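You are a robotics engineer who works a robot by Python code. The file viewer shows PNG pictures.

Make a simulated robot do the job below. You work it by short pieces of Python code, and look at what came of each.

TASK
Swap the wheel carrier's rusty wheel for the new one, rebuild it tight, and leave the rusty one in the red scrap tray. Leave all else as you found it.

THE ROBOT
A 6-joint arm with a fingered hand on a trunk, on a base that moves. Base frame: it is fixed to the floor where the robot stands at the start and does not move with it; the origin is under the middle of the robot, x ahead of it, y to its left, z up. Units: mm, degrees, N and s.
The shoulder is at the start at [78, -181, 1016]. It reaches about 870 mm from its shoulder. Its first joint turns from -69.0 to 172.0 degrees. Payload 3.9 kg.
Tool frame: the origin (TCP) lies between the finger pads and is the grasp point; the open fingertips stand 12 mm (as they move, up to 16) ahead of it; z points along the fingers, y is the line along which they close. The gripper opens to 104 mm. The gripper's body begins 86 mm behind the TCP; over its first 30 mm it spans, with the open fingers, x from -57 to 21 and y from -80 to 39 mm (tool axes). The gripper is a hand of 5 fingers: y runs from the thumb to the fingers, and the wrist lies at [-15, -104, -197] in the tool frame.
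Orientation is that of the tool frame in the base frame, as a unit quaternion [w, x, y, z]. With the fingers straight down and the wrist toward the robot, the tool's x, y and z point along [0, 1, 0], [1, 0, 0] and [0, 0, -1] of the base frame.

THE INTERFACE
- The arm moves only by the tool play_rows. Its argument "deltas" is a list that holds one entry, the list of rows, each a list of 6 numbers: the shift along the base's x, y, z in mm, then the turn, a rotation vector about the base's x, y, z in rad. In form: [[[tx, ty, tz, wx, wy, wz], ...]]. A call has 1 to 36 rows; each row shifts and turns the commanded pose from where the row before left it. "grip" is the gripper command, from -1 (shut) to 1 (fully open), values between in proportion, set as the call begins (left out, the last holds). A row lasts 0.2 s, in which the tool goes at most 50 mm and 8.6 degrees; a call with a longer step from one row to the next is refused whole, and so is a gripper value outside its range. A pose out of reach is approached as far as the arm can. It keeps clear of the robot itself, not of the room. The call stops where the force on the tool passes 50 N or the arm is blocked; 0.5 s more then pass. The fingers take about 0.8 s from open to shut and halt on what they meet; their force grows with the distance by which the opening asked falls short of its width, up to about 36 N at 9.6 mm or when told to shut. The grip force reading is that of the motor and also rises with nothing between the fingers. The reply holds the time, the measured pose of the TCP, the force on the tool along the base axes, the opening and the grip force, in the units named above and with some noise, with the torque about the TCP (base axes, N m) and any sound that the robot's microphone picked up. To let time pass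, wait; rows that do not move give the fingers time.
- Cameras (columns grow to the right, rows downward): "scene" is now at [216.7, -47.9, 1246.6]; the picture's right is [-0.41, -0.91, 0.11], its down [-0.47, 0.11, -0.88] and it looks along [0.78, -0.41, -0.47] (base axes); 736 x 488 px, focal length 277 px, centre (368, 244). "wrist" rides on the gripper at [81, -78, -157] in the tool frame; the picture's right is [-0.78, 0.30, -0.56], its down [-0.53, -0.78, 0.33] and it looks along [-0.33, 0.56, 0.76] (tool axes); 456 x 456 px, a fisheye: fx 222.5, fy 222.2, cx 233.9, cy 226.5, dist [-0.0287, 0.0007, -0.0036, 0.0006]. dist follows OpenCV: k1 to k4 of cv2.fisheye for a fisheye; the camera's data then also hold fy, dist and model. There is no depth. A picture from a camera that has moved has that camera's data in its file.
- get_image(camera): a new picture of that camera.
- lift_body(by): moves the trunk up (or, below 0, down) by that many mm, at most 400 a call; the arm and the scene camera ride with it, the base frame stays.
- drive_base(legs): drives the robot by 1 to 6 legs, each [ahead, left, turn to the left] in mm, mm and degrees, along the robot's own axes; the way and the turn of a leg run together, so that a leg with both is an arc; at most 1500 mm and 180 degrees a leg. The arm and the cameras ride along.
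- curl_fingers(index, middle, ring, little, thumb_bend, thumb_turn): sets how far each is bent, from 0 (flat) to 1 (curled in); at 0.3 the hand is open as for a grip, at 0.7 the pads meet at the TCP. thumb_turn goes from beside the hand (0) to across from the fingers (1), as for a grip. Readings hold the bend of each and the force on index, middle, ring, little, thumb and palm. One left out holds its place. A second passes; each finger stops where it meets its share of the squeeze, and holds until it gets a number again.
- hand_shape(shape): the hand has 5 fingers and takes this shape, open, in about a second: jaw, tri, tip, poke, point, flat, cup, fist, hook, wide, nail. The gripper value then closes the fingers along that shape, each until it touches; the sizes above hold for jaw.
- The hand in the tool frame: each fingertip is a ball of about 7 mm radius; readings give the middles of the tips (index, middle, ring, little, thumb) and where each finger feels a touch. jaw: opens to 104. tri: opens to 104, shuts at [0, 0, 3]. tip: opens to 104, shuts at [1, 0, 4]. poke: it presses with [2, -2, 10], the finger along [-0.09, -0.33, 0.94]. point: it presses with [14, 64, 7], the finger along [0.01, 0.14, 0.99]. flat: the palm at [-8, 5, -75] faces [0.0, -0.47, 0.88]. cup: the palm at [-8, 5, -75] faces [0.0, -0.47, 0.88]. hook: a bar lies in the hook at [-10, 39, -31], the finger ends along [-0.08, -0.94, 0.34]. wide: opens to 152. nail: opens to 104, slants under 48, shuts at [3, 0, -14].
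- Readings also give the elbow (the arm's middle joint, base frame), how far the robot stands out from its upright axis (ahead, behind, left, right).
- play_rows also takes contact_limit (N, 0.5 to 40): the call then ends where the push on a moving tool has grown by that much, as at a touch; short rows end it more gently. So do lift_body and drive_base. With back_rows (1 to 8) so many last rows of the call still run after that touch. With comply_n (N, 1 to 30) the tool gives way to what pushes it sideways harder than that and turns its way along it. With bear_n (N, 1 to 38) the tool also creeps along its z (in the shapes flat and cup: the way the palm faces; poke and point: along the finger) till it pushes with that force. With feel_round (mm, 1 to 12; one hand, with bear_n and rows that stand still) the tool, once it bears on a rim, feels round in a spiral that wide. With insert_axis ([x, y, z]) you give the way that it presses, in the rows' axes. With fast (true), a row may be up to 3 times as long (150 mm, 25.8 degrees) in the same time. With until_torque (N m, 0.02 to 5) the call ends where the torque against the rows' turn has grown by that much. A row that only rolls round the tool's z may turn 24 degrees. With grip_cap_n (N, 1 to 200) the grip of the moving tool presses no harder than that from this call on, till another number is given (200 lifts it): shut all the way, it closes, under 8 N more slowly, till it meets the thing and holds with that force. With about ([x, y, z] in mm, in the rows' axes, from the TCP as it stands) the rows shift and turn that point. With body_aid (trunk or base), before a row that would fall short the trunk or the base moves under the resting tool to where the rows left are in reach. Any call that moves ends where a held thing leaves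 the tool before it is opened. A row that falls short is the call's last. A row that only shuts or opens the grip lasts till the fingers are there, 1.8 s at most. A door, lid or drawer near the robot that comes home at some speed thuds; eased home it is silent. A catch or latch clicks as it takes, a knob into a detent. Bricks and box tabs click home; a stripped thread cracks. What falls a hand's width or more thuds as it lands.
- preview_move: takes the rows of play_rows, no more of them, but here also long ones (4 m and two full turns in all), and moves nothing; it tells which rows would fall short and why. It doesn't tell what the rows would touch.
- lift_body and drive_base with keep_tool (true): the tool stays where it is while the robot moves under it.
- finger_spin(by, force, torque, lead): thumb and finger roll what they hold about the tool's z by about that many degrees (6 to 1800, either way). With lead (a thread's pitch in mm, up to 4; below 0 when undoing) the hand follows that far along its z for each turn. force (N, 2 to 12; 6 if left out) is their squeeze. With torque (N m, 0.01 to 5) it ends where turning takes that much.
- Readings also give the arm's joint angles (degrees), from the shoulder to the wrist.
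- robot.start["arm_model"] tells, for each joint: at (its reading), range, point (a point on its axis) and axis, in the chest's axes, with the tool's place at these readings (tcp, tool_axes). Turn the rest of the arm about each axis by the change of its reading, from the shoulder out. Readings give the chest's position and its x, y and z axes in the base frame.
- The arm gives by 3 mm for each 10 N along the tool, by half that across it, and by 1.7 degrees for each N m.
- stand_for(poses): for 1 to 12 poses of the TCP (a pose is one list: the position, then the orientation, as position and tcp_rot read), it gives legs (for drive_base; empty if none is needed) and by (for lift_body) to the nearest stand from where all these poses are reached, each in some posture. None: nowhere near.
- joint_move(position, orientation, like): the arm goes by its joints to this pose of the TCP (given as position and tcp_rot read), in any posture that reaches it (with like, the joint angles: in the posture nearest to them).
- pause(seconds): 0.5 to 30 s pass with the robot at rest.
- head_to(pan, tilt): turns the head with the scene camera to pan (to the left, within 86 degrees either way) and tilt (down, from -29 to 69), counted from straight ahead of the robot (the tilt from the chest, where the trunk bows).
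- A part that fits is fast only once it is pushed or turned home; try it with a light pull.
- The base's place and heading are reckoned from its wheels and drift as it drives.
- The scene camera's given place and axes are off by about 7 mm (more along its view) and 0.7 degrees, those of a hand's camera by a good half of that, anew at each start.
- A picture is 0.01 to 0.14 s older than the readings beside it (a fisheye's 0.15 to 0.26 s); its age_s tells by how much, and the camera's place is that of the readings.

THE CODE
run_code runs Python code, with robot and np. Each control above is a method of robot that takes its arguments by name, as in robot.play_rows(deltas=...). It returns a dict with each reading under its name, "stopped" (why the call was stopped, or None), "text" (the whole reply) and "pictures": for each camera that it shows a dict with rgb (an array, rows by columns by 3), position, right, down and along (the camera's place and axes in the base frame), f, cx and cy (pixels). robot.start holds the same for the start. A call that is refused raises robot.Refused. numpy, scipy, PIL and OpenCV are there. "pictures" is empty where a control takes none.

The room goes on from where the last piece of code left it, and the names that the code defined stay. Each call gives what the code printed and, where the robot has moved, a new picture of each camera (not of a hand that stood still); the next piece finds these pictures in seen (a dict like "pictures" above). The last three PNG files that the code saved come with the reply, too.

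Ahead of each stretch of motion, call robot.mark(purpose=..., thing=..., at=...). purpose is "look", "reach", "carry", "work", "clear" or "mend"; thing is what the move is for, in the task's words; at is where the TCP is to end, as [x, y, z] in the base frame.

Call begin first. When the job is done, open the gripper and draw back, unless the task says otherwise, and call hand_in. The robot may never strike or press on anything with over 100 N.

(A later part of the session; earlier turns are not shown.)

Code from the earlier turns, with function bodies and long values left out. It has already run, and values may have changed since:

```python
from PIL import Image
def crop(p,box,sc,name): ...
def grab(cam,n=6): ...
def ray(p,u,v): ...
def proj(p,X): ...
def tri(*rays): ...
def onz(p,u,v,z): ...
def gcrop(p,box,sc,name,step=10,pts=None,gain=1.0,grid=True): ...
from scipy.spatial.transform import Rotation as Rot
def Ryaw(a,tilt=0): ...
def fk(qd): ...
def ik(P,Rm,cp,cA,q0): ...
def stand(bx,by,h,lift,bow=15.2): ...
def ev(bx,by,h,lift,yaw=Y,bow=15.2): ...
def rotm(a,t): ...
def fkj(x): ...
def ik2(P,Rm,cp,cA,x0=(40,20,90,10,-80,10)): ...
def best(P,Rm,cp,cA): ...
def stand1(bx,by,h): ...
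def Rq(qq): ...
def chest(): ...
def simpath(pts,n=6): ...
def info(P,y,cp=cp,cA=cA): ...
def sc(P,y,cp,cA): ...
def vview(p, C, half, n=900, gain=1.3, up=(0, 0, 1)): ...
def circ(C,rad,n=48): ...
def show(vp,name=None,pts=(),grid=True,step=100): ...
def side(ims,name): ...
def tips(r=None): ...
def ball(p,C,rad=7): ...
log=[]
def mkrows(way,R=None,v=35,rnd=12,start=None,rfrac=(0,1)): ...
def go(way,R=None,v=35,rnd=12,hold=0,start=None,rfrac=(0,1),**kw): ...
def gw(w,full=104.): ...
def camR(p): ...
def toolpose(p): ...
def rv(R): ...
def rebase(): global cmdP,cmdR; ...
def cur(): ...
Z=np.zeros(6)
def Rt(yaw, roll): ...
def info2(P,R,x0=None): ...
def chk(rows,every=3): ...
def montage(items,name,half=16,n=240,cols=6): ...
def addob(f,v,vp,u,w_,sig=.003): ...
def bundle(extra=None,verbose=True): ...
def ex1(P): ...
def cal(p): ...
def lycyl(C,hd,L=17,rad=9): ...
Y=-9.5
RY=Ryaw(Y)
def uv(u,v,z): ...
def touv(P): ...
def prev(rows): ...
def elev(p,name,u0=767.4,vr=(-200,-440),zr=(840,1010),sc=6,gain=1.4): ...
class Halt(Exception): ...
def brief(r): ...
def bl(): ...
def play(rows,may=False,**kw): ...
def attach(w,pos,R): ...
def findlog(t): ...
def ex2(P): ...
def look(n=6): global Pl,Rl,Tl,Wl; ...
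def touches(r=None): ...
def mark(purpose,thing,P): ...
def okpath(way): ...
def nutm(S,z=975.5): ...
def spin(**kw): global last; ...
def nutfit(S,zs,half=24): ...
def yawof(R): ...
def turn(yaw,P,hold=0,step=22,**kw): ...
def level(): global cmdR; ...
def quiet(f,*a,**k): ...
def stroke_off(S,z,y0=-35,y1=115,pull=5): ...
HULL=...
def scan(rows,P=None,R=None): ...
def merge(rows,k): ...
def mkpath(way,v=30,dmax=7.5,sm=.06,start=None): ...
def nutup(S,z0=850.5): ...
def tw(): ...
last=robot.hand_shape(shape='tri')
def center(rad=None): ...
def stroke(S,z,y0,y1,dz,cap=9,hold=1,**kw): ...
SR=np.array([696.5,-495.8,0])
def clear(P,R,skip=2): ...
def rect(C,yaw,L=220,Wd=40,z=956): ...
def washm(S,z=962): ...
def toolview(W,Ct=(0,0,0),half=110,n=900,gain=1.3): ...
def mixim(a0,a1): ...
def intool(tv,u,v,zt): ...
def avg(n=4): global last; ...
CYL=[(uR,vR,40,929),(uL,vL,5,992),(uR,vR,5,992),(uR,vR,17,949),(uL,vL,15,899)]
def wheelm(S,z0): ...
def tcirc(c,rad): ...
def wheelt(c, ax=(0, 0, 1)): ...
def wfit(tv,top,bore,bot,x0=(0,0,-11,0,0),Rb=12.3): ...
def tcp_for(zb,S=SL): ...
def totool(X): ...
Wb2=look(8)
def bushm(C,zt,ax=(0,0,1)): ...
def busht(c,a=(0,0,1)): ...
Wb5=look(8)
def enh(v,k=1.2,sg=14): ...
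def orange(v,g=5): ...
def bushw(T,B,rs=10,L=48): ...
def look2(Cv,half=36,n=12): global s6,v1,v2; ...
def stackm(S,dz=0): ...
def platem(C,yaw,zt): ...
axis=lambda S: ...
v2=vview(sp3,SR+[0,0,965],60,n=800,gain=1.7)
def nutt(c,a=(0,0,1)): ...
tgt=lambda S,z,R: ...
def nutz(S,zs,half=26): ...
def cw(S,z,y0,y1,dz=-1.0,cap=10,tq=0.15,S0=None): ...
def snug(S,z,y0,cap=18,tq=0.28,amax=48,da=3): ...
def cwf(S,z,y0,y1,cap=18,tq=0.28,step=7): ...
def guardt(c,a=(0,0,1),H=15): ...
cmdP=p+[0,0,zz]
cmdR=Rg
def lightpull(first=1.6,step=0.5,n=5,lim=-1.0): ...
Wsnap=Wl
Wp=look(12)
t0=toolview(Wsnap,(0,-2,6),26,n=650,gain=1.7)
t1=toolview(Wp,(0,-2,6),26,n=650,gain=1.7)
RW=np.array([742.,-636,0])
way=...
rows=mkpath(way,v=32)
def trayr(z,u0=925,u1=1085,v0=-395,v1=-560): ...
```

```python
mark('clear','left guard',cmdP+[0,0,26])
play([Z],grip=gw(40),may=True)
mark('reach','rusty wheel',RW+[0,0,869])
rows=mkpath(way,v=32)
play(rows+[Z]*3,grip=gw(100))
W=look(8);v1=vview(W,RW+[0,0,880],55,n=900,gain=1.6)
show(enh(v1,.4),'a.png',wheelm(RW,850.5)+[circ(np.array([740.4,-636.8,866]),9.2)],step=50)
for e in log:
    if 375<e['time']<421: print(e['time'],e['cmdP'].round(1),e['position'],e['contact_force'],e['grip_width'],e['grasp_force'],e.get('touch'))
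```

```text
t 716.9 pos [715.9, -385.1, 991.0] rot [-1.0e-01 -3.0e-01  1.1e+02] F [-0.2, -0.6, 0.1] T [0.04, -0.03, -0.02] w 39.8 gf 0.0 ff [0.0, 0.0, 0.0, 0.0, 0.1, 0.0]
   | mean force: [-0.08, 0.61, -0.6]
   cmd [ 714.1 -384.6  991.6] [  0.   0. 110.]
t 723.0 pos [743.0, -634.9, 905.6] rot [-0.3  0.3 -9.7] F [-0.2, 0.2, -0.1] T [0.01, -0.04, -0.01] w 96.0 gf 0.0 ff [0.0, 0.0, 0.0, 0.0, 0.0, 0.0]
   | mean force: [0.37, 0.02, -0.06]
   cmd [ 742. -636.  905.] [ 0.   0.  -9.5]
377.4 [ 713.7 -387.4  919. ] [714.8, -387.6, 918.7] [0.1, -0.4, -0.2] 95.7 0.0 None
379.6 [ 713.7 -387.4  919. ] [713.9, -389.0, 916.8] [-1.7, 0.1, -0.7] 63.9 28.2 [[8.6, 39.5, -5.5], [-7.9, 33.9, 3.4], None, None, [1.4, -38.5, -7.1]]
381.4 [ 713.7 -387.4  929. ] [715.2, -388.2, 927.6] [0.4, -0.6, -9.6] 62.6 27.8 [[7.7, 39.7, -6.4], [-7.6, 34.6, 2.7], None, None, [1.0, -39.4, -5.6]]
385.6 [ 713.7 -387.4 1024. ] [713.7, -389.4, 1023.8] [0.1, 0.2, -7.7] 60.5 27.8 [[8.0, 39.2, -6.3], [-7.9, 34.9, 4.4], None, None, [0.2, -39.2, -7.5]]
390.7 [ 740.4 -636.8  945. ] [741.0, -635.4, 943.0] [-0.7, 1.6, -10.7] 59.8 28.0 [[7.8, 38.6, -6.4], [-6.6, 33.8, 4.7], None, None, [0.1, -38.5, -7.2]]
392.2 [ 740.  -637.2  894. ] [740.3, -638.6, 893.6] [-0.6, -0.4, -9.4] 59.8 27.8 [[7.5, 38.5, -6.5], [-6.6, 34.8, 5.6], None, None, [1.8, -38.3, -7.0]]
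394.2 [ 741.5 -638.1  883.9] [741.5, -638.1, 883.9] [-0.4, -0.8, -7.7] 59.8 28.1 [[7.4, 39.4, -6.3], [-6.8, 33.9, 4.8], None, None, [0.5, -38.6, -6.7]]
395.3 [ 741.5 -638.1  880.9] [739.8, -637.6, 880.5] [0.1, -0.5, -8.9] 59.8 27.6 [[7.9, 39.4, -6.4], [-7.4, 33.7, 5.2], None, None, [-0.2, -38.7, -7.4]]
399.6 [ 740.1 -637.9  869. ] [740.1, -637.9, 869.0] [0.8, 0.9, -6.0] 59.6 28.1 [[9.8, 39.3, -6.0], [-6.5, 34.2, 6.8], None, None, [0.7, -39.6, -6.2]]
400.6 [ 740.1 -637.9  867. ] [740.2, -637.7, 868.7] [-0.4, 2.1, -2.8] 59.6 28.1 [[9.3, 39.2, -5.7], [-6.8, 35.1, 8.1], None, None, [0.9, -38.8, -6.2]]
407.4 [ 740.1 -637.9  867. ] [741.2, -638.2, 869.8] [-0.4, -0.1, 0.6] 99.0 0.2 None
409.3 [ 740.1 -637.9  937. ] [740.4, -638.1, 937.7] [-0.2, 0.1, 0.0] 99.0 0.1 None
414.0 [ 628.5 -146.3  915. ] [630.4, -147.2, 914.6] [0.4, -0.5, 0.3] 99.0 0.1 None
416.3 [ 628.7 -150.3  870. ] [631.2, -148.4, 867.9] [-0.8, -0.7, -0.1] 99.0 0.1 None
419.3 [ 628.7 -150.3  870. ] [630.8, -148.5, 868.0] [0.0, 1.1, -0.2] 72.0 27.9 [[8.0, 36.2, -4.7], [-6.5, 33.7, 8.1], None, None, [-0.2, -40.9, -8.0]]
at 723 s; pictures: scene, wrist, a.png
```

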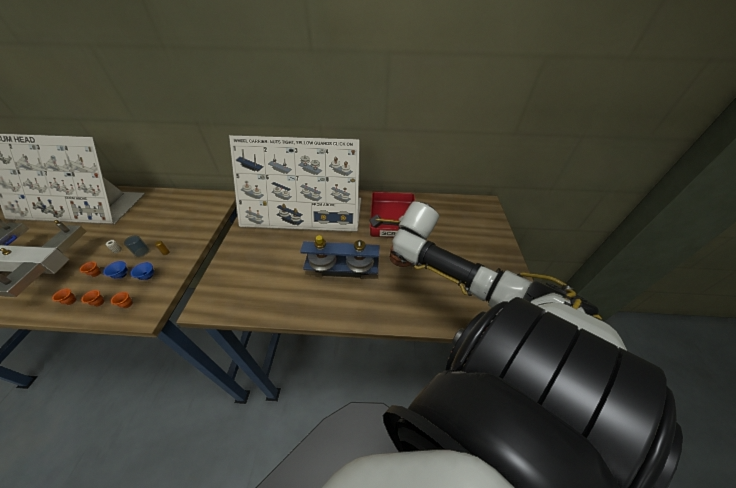

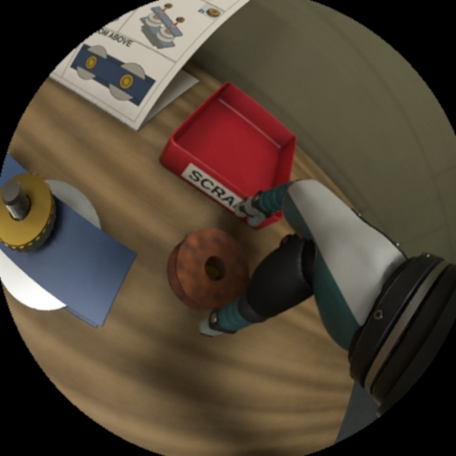

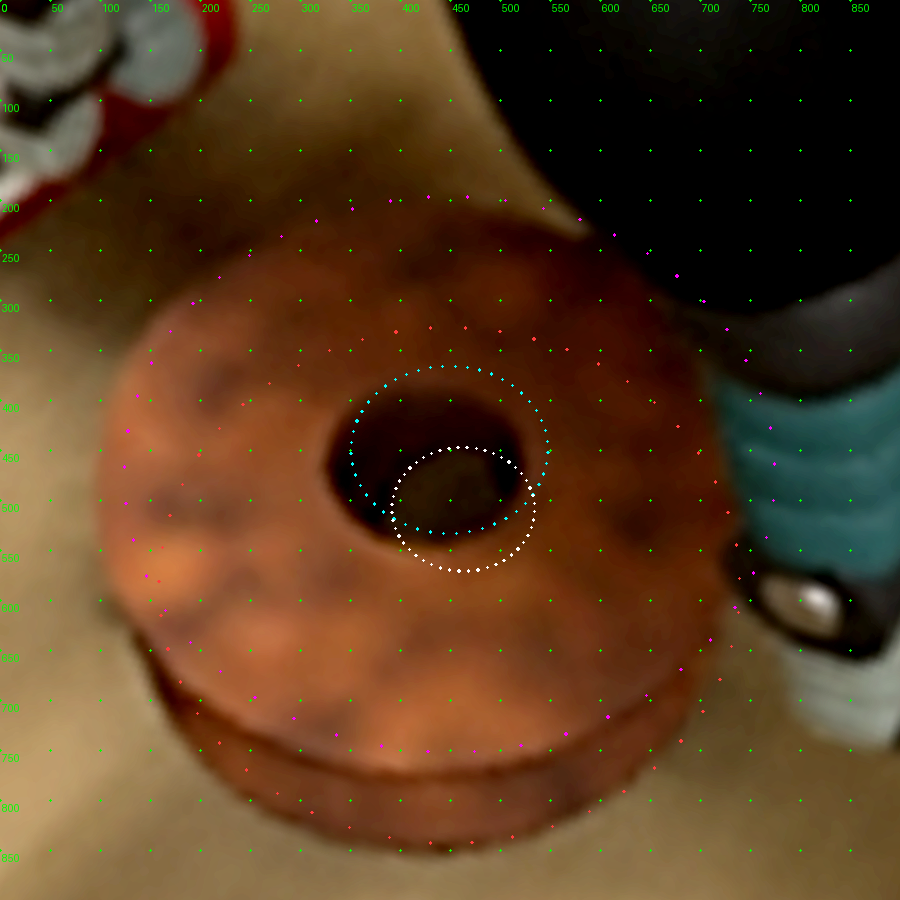

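```python
c=onz(v1,426,467,880.0);print(c,onz(v1,452,500,865.5))
q=c+(cmdP-Pl)*0.7;q[2]=869.5
go([q+[0,0,14],q],v=14,hold=1,may=True)
play([Z,Z],grip=-1,grip_cap_n=28,may=True)
assert 55<last['grip_width']<76
mark('carry','rusty wheel',uv(1005,-475,875))
go([cmdP+[0,0,26]],v=6,hold=2)
W=look(8);s=cal(grab('scene',10))
tv=toolview(W,(0,0,10),60,n=800,gain=1.6)
side([show(enh(tv,.4),None,wheelt((0,0,-10.5))[:3],step=50),show(vview(s,RW+[0,0,880],60,n=800,gain=1.6))],'a.png')
```

```text
[ 743.00363397 -632.3411378   880.        ] [ 742.42808692 -637.23564927  865.5       ]
t 724.2 pos [742.4, -630.8, 868.5] rot [-0.3  0.3 -9.7] F [-0.1, 0.5, 0.5] T [-0.01, 0.03, 0.0] w 96.0 gf 0.0 ff [0.0, 0.0, 0.1, 0.1, 0.0, 0.1]
   cmd [ 742.3 -633.1  869.5] [ 0.   0.  -9.5]
t 726.1 pos [742.2, -630.7, 868.3] rot [-0.3  0.3 -9.7] F [-0.1, 0.6, 1.0] T [-0.1, -0.23, -0.04] w 65.8 gf 28.0 ff [10.2, 9.1, 0.0, 0.1, 19.2, 0.0]
   | mean force: [-0.08, 0.32, 0.02]
   | touch: [[8.3, 34.5, -5.6], [-5.8, 35.2, 8.6], -, -, [-1.0, -40.7, -6.8]]
   cmd [ 742.3 -633.1  869.5] [ 0.   0.  -9.5]
t 728.1 pos [744.0, -632.5, 895.1] rot [-0.3  0.3 -9.7] F [-0.4, -0.5, -7.8] T [-0.01, -0.01, 0.0] w 61.3 gf 27.8 ff [17.4, 15.8, 0.0, 0.0, 29.0, 0.0]
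   | mean force: [0.03, -0.4, -8.07]
   | touch: [[9.4, 36.2, -5.3], [-7.7, 34.2, 5.2], -, -, [-0.9, -40.1, -7.5]]
   cmd [ 742.3 -633.1  895.5] [ 0.   0.  -9.5]
at 728 s; pictures: scene, wrist, a.png
```

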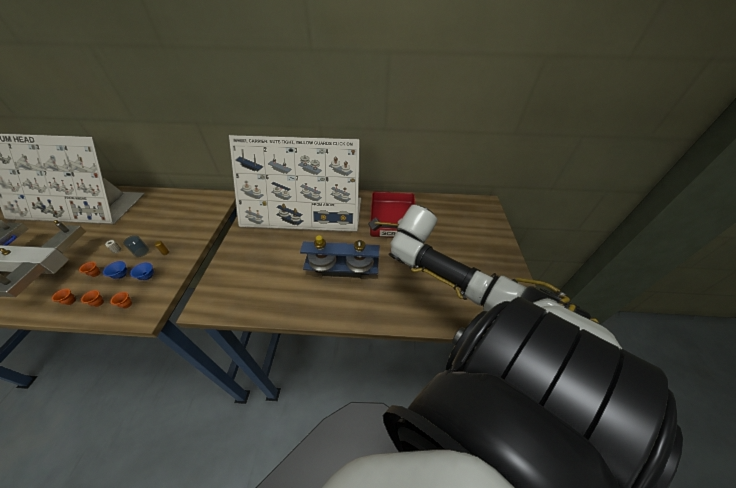

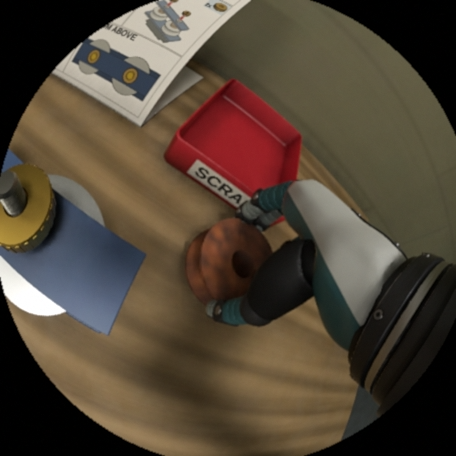

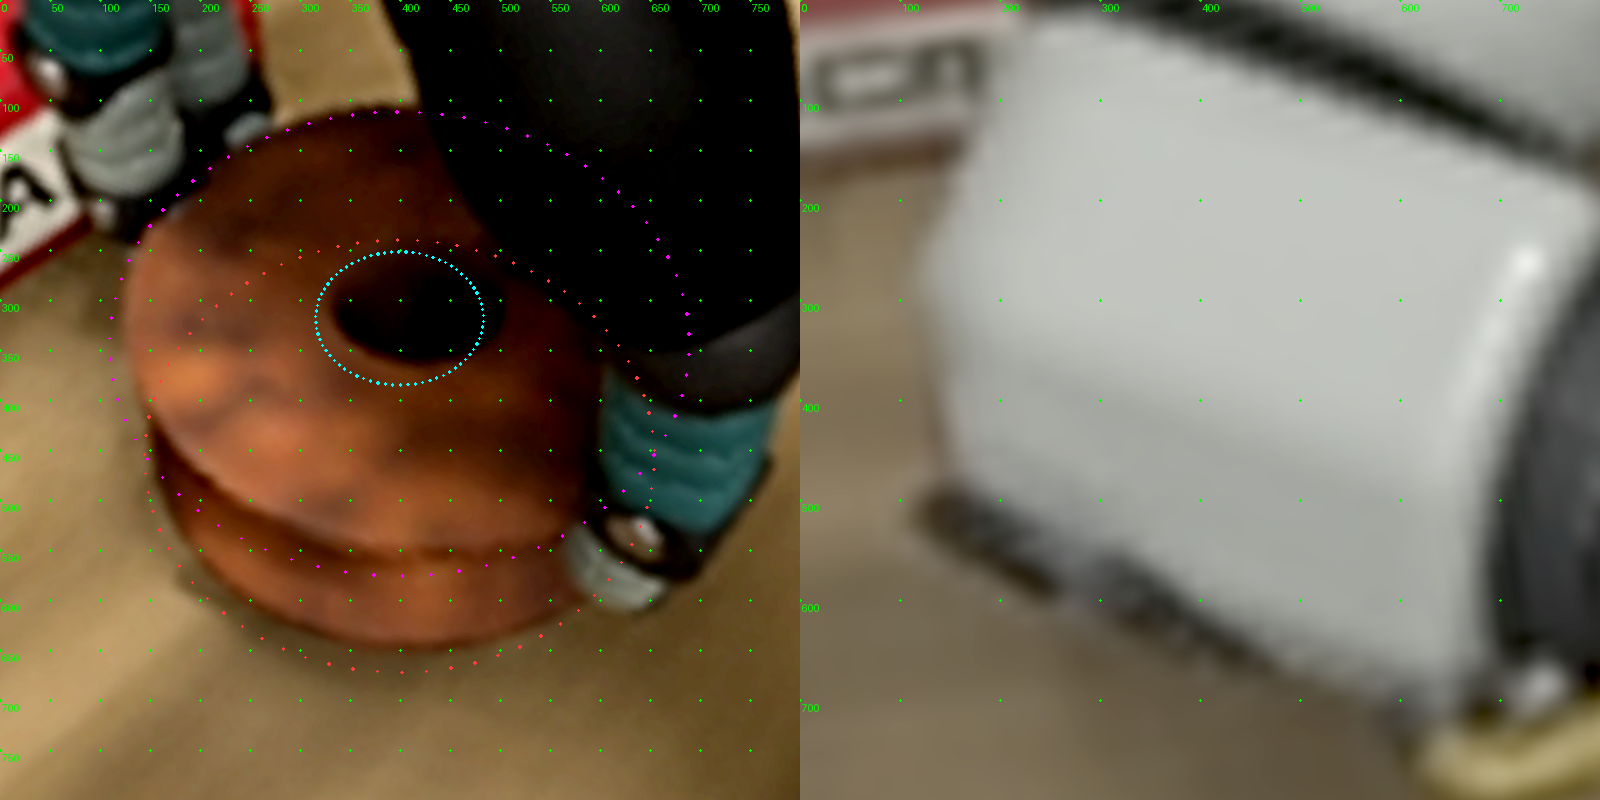

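```python
print(rv(Ryaw(Y,8)),Ryaw(Y,8).apply([0,0,1]))
for yw in(-9.5,-20):
  for tilt in (0,4,8,12):
    out=[]
    for u in(990,1000,1010,1020):
        Rr=Ryaw(yw,tilt)
        way=[(cmdP+[0,0,30],RY),(uv(900,-490,930),Ryaw(yw,tilt/2)),(uv(u-25,-478,925),Rr),(uv(u,-475,905),Rr),(uv(u,-475,873),Rr)]
        out.append(okpath(way))
    print(yw,tilt,out)
# thumb outline from the hull model
print([(np.round(c,0).tolist(),r) for c,r in HULL])
```

```text
[-0.66 -7.98 -9.48] [ 0.13726443 -0.02297019 -0.99026807]
-9.5 0 ['ok ', ' - ', ' - ', ' - ']
-9.5 4 ['ok ', 'ok ', ' - ', ' - ']
-9.5 8 ['ok ', 'ok ', 'ok ', ' - ']
-9.5 12 ['ok ', 'ok ', 'ok ', ' - ']
-20 0 ['ok ', ' - ', ' - ', ' - ']
-20 4 ['ok ', ' - ', ' - ', ' - ']
-20 8 ['ok ', 'ok ', ' - ', ' - ']
-20 12 ['ok ', 'ok ', 'ok ', ' - ']
[([0, 24, 4], 7), ([0, -25, 3], 8), ([2, 38, -22], 9), ([5, 42, -50], 11), ([3, -38, -22], 10), ([8, -50, -55], 15), ([-10, 35, -30], 9), ([-28, 35, -33], 9), ([-46, 32, -45], 9), ([-9, -4, -47], 7), ([-25, -7, -55], 7), ([-36, -8, -62], 7), ([81, -78, -157], 28), ([-15, -104, -197], 48), ([-58, -80, -90], 0), ([-58, -80, -125], 0), ([-58, 39, -90], 0), ([-58, 39, -125], 0), ([24, -80, -90], 0), ([24, -80, -125], 0), ([24, 39, -90], 0), ([24, 39, -125], 0)]
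at 728 s; pictures: scene, wrist
```

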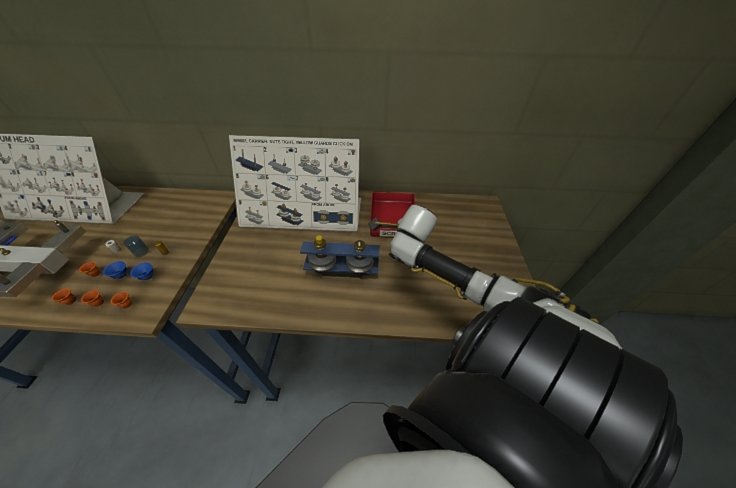

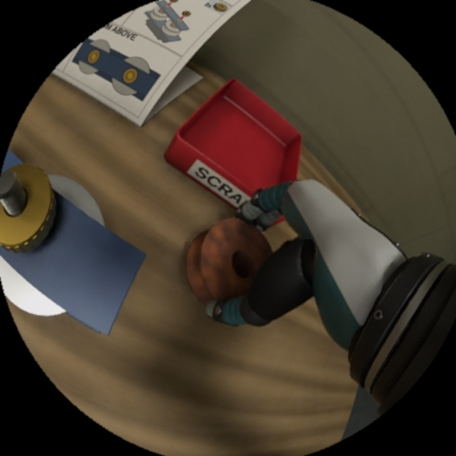

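```python
x,e,cs=wfit(tv,[(125,310),(150,220),(400,103),(200,475),(300,530),(420,553),(540,540)],[(333,310),(420,365),(420,238)],[(155,470),(200,570),(300,630),(410,652),(520,630)])
print(x.round(2),e,np.degrees(x[3:]))
for yw in(0,10,20,30):
  for tilt in (0,3):
    out=[]
    for u in(985,990,995,1000,1005):
        Rr=Ryaw(yw,tilt)
        way=[(cmdP+[0,0,30],RY),(uv(900,-490,930),Ryaw(yw,tilt/2)),(uv(u-22,-478,923),Rr),(uv(u,-475,903),Rr),(uv(u,-475,873),Rr)]
        out.append(okpath(way))
    print(yw,tilt,out)
```

```text
[ -3.41   0.17 -11.23   0.05   0.03] 3.456880472027865 [2.86291854 1.54813304]
0 0 ['ok ', 'ok ', ' - ', ' - ', ' - ']
0 3 ['ok ', 'ok ', 'ok ', ' - ', ' - ']
10 0 ['ok ', ' - ', ' - ', ' - ', ' - ']
10 3 ['ok ', 'ok ', 'ok ', ' - ', ' - ']
20 0 [' - ', ' - ', ' - ', ' - ', ' - ']
20 3 ['ok ', ' - ', ' - ', ' - ', ' - ']
30 0 [' - ', ' - ', ' - ', ' - ', ' - ']
30 3 [' - ', ' - ', ' - ', ' - ', ' - ']
at 728 s; pictures: scene, wrist
```

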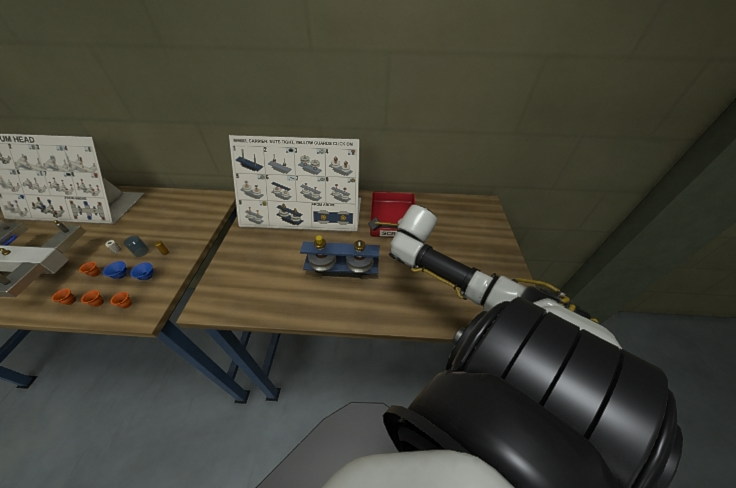

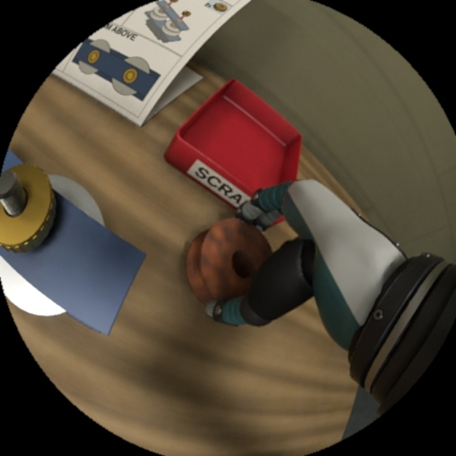

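```python
Rr=Ryaw(Y,4)*Rot.from_euler('y',-2.5,degrees=True)
print(Rr.apply([0.05,0.03,1]))
way=[(cmdP+[3,1,30],RY),(uv(900,-490,933),Ryaw(Y,2)),(uv(974,-478,926),Rr),(uv(998,-475,906),Rr),(uv(1000,-475,888),Rr)]
print(okpath(way+[(uv(1000,-475,870),Rr)]))
rows=mkpath(way,v=20);chk(rows,0)
play(rows+[Z]*2,contact_limit=None) if False else play(rows+[Z]*2)
W=look(8);s=cal(grab('scene',10))
side([show(vview(W,uv(975,-475,880),110,n=800,gain=1.4),None,[trayr(892,u1=1125,v0=-397,v1=-555)]),show(vview(s,uv(880,-490,880),130,n=800,gain=1.6))],'a.png')
```

```text
[ 0.09944612 -0.01022049 -0.99669755]
ok 
rows 13 margin 29 sv 37 end [ 41.  33.  31.   4. -41.  29.]
t 731.6 pos [911.0, -633.7, 886.1] rot [-3.1 -3.6 -9.6] F [-0.8, -0.8, -7.6] T [0.03, 0.0, -0.03] w 60.1 gf 27.8 ff [18.6, 17.8, 0.1, 0.0, 29.6, 0.0]
   | mean force: [0.19, -0.27, -8.36]
   | touch: [[8.7, 34.4, -4.1], [-7.0, 33.6, 3.1], -, -, [-1.1, -39.1, -8.6]]
   cmd [ 907.9 -633.5  888. ] [-2.82 -3.78 -9.58]
at 732 s; pictures: scene, wrist, a.png
```

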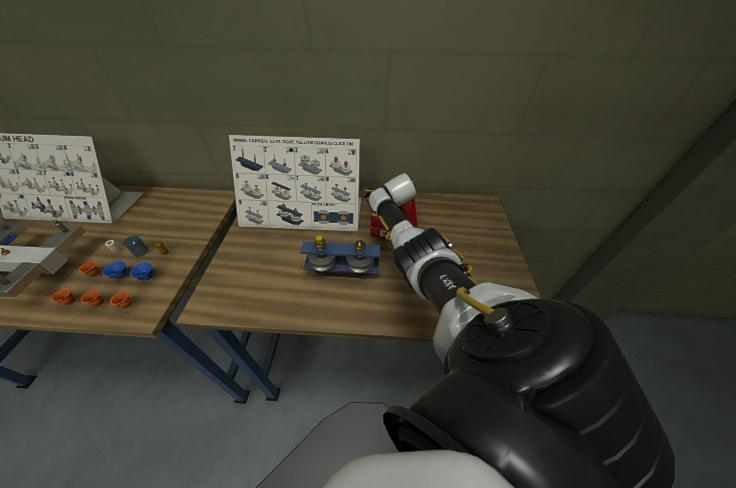

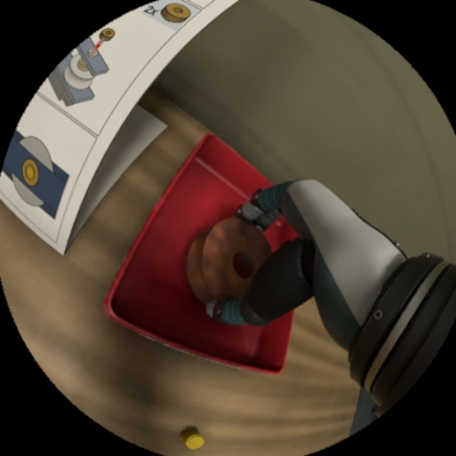

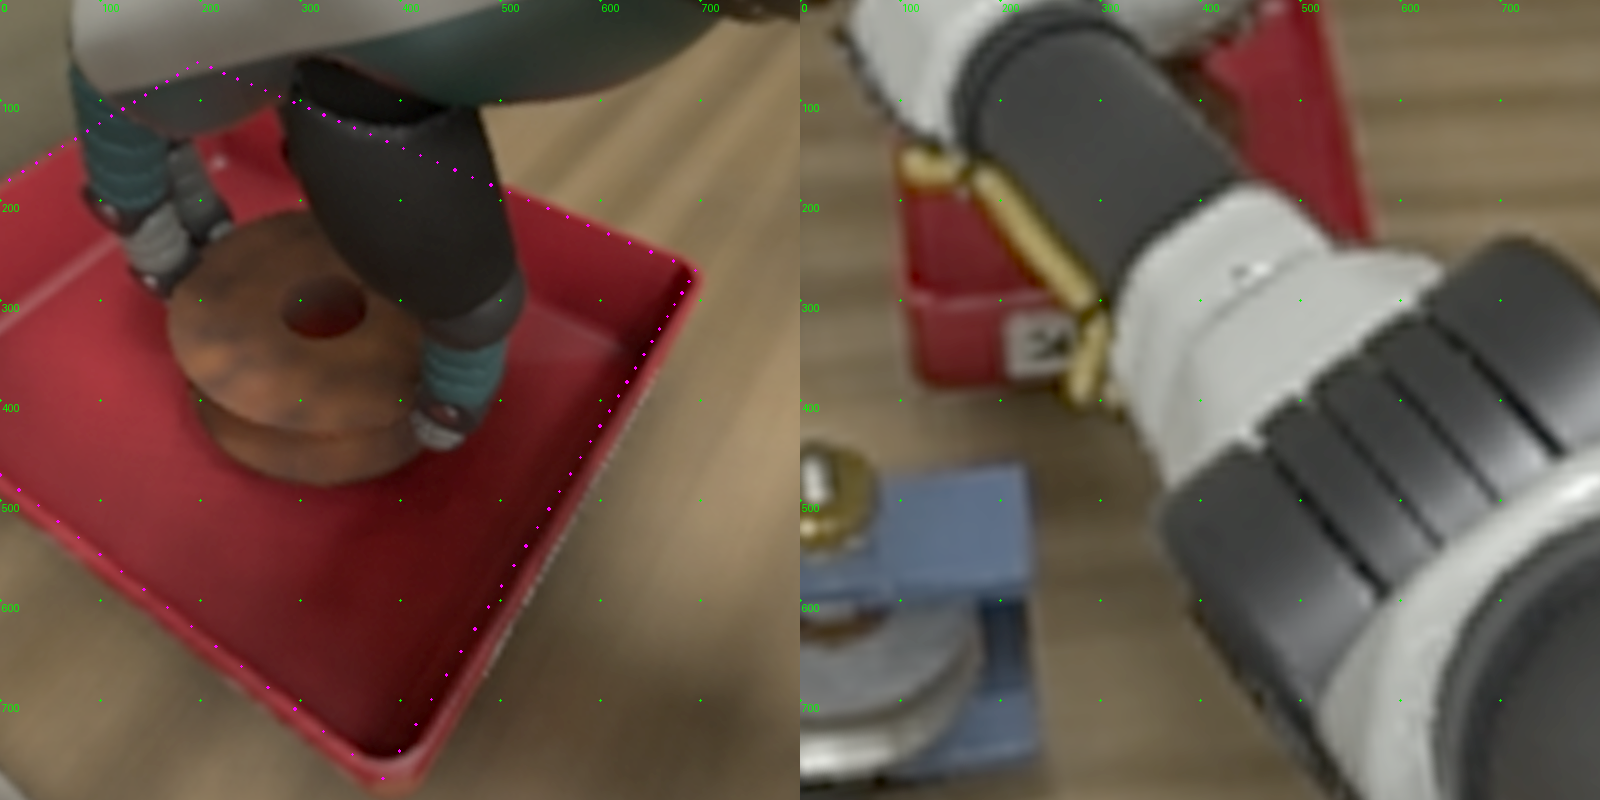

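```python
p=cmdP.copy();p[2]=0
r=go([p+[0,0,869]],v=4,contact_limit=4,may=True)
zz=cmdP[2];cmdP=p+[0,0,zz];cmdR=Rr
for i in range(3):
    r=play([np.r_[0,0,-1,0,0,0]]*2+[Z],may=True)
    if r['contact_force'][2]>-2:break
W=look(6);tv=toolview(W,(0,0,10),80,n=800,gain=1.6);show(enh(tv,.4),'a.png',wheelt(x[:3],(x[3],x[4],1))[:3],step=50)
```

```text
t 733.6 pos [908.0, -634.2, 873.7] rot [-3.1 -3.4 -9.6] F [-0.7, 1.1, -5.9] T [-0.02, 0.1, -0.01] w 60.1 gf 28.1 ff [18.7, 17.5, 0.1, 0.0, 28.8, 0.1]
   | touch: [[9.0, 35.3, -5.2], [-8.0, 34.0, 4.8], -, -, [0.7, -40.0, -8.0]]
   | stopped in row 8: the force on the tool changed by as much as was asked; the commanded pose now lies on the row's line, as far along as the tool got
   cmd [ 908.  -634.2  873.7] [-3.08 -3.41 -9.58]
t 734.3 pos [911.1, -634.1, 873.7] rot [-3.1 -3.4 -9.6] F [0.9, 1.0, -4.3] T [-0.06, 0.07, -0.01] w 60.1 gf 27.9 ff [19.2, 18.1, 0.0, 0.0, 28.4, 0.0]
   | touch: [[8.6, 35.2, -5.1], [-5.9, 34.3, 5.1], -, -, [-0.4, -39.8, -9.1]]
   cmd [ 907.9 -633.5  871.7] [-2.82 -3.78 -9.58]
t 735.0 pos [909.3, -633.4, 870.3] rot [-3.2 -3.2 -9.6] F [0.7, 0.9, -1.1] T [-0.08, 0.23, -0.03] w 57.8 gf 28.3 ff [19.9, 17.4, 0.0, 0.1, 28.7, 0.0]
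   | touch: [[8.0, 34.7, -6.2], [-5.1, 34.0, 5.4], -, -, [-1.0, -38.9, -8.9]]
   cmd [ 907.9 -633.5  869.7] [-2.82 -3.78 -9.58]
at 735 s; pictures: scene, wrist, a.png
```

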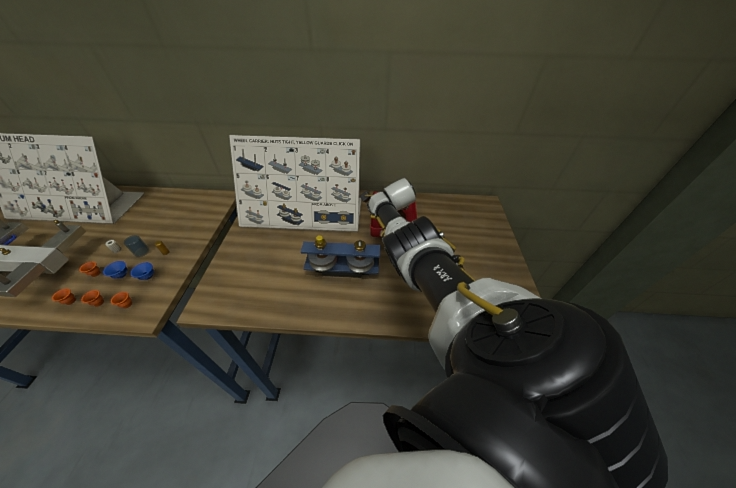

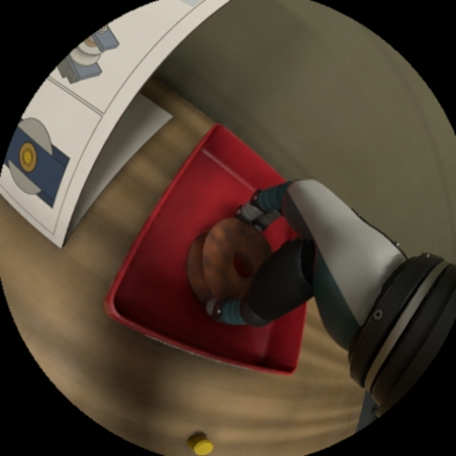

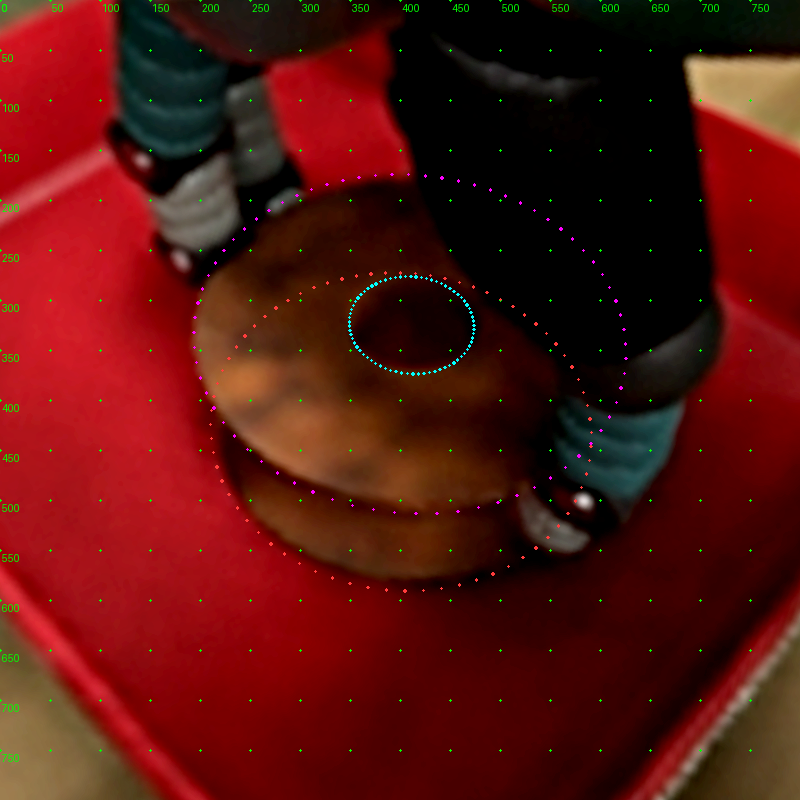

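```python
gR=np.array([742.,-637.,865.5])
way=[(uv(999,-475,899),Rr),(uv(990,-476,920),Rr),(uv(955,-480,932),Rr),(uv(870,-500,928),RY),(gR+[0,0,36],RY),(gR+[0,0,18],RY)]
rows=mkpath(way,v=22);print(prev(rows)[:40])
P=cmdP.copy();tr=[]
for d in rows:P=P+d[:3];tr.append(touv(P))
print(np.array(tr).round(0).tolist())
mark('clear','rusty wheel',uv(990,-476,920))
play([Z,Z],grip=gw(93),may=True)
k=[i for i,t in enumerate(tr) if t[2]>912][0]+1
play(rows[:k])
mark('reach','right guard',gR+[0,0,-3])
play(rows[k:]+[Z]*3,grip=gw(44))
W=look(8);vg=vview(W,gR,30,n=700,gain=1.6)
side([show(enh(vg,.5),None,[circ(gR,9.2),circ(gR-[0,0,15],8.5)],step=50),show(vview(W,uv(1000,-475,870),130,n=700,gain=1.4),None,[trayr(892,u1=1125,v0=-397,v1=-555)])],'a.png')
```

```text
every row is in reach
fingertips at the 
[[1000.0, -475.0, 875.0], [998.0, -475.0, 891.0], [991.0, -476.0, 910.0], [977.0, -478.0, 923.0], [958.0, -480.0, 929.0], [937.0, -484.0, 931.0], [916.0, -489.0, 930.0], [895.0, -494.0, 929.0], [875.0, -499.0, 926.0], [857.0, -502.0, 916.0], [843.0, -505.0, 902.0], [838.0, -506.0, 889.0], [837.0, -506.0, 884.0]]
t 737.8 pos [908.4, -632.9, 871.6] rot [-3.4 -2.9 -9.6] F [-0.4, -0.2, 0.5] T [0.02, -0.04, -0.02] w 91.6 gf 0.1 ff [0.0, 0.0, 0.0, 0.0, 0.0, 0.0]
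   | mean force: [0.1, -0.07, -1.53]
   cmd [ 907.9 -633.5  869.7] [-2.82 -3.78 -9.58]
t 739.6 pos [884.0, -633.1, 923.7] rot [-2.9 -3.7 -9.7] F [-0.1, 0.0, -0.4] T [-0.01, 0.0, -0.02] w 91.6 gf 0.1 ff [0.0, 0.0, 0.1, 0.0, 0.0, 0.0]
   cmd [ 884.7 -632.2  922.7] [-2.82 -3.78 -9.58]
t 742.7 pos [742.5, -638.3, 884.3] rot [-0.2  0.  -9.3] F [0.7, -0.5, 0.0] T [-0.01, 0.01, 0.04] w 44.8 gf 0.1 ff [0.0, 0.1, 0.1, 0.0, 0.0, 0.1]
   | mean force: [0.1, 0.09, -0.16]
   cmd [ 742.  -637.   883.5] [ 0.   0.  -9.5]
at 743 s; pictures: scene, wrist, a.png
```

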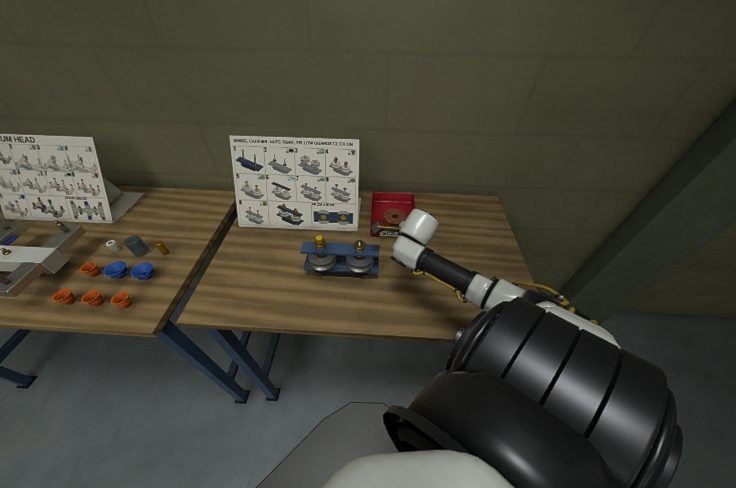

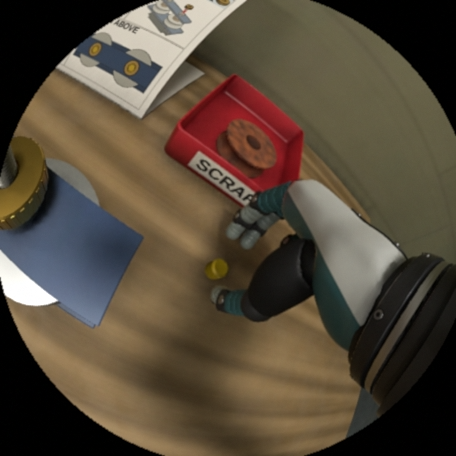

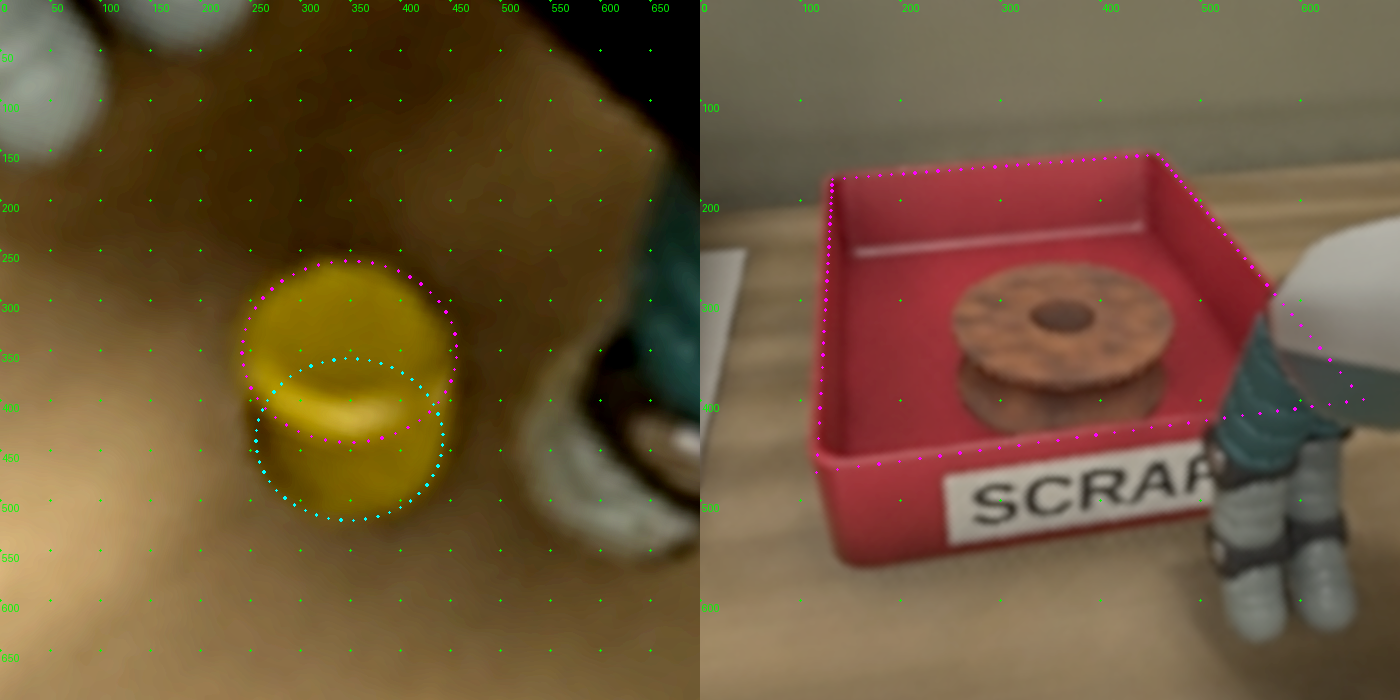

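```python
Wg1=look(14);Wg2=W
ims=[show(enh(vview(p,gR-[0,0,7],18,n=600,gain=2.2),.5),None,[circ(gR,9.2),circ(gR-[0,0,15],8.5)],step=50) for p in(Wg1,Wg2)]
one=[robot.get_image(camera='wrist')['pictures']['wrist'] for _ in range(1)][0]
ims.append(Image.fromarray(Wg1['rgb'][245:295,192:242]).resize((600,600),Image.NEAREST).point(lambda v:min(255,int(v*1.6))))
side(ims,'a.png')
```

```text
at 743 s; pictures: a.png
```

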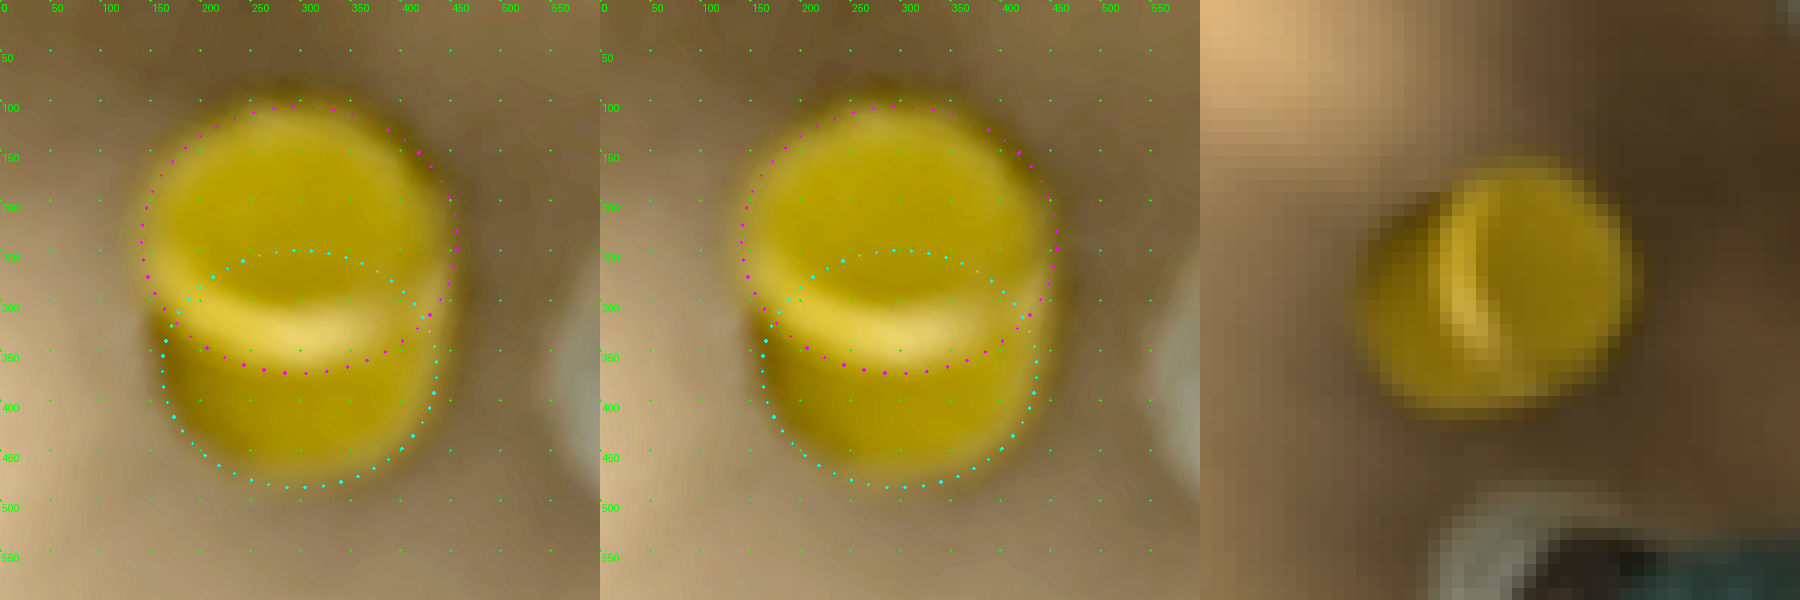

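```python
q=np.array([742.,-637.2,0])+(cmdP-Pl)*0.5+RY.apply([0.3,1.8,0]);q[2]=863.0
go([q],v=9,hold=1,may=True)
play([Z]*6,grip=-1,grip_cap_n=8,may=True);print(center(),last['fingertips'])
W=look(8);tv1=toolview(W,(0,0,3),26,n=650,gain=1.7)
side([show(enh(tv1,.5),None,guardt((-0.2,-2.3,-3)),step=50)],'a.png')
```

```text
t 743.8 pos [743.8, -636.5, 862.6] rot [-0.2  0.  -9.3] F [-0.7, 0.3, -0.6] T [0.03, 0.0, 0.03] w 44.8 gf 0.1 ff [0.1, 0.1, 0.1, 0.1, 0.1, 0.0]
   cmd [ 743.6 -636.6  863. ] [ 0.   0.  -9.5]
t 746.9 pos [743.6, -636.8, 862.5] rot [-0.2  0.  -9.3] F [0.4, 0.8, 0.7] T [0.01, 0.01, 0.02] w 10.9 gf 7.6 ff [2.9, 3.7, 0.0, 0.0, 6.1, 0.0]
   | mean force: [0.07, 0.05, 0.17]
   | touch: [[5.2, 6.7, 2.8], [-5.6, 7.8, 3.9], -, -, [-0.8, -7.4, 3.3]]
   cmd [ 743.6 -636.6  863. ] [ 0.   0.  -9.5]
(array([-0.8,  0.9]), 8.3, array([ 744.4, -637.8,  859.2])) [[7.9, 10.5, 2.5], [-9.8, 12.1, 3.3], [-25.0, -6.9, -64.3], [-35.4, -5.6, -69.2], [0.1, -13.0, 2.8]]
at 747 s; pictures: scene, wrist, a.png
```

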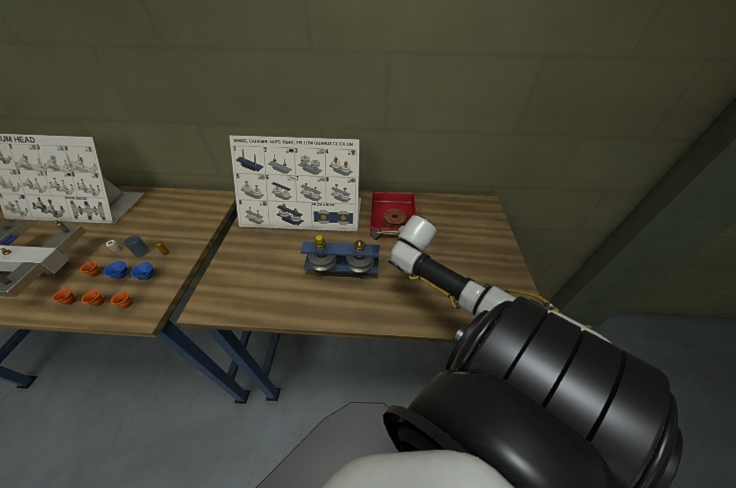

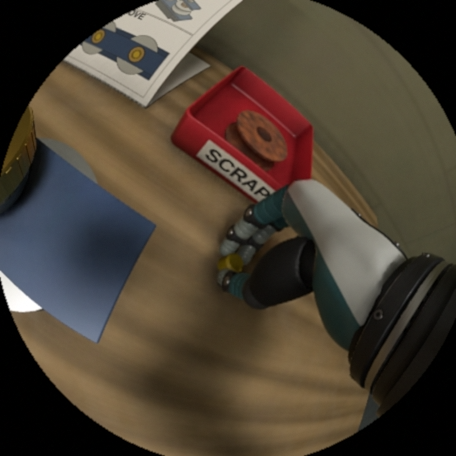

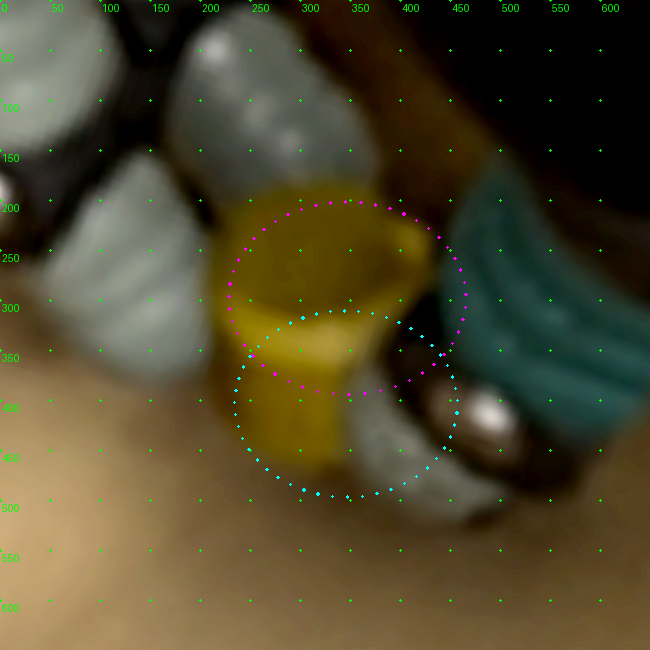

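```python
Rg=RY;cn=np.array([-0.6,0.7,0])
mark('carry','right guard',SR+[0,0,991])
way=[(cmdP+[0,0,30],RY),(uv(838,-485,950),RY),(uv(826,-430,1005),RY),(uv(785,-380,1019),RY),(tgt(SR,1015,Rg),Rg),(tgt(SR,1007,Rg),Rg)]
rows=mkpath(way,v=26);print(scan(rows));chk(rows,0)
play(rows+[Z]*3)
look2(SR+[0,0,995],28)
Cn=Pl+Rl.apply(cn+[0,0,-3])
mm=[circ(Cn,9.2),circ(Cn-[0,0,15],8.5),axis(SR),circ(SR+[0,0,975.5],16)]
side([show(enh(v1,.5),None,mm,step=50),show(enh(v2,.6),None,mm,step=50)],'a.png');print(center(),v1['right'],v2['right'])
```

```text
[30. 29.]
rows 13 margin 18 sv 64 end [ 10.  27. 112.  -0. -97.  49.]
t 750.3 pos [695.1, -495.6, 1006.2] rot [-0.2  0.4 -9.3] F [-0.1, 0.0, 0.0] T [-0.01, -0.01, -0.01] w 9.9 gf 8.0 ff [4.2, 4.9, 0.0, 0.0, 7.2, 0.1]
   | mean force: [0.16, 0.23, 0.1]
   | touch: [[5.2, 5.9, 3.7], [-5.0, 8.2, 4.0], -, -, [-1.3, -7.2, 1.9]]
   cmd [ 695.9 -495.1 1007. ] [-0.  -0.  -9.5]
(array([-1.3,  1. ]), 8.2, array([ 695.8, -497. , 1003. ])) [-0.81885978 -0.57399361  0.        ] [-0.07126255 -0.99745759  0.        ]
at 750 s; pictures: scene, wrist, a.png
```

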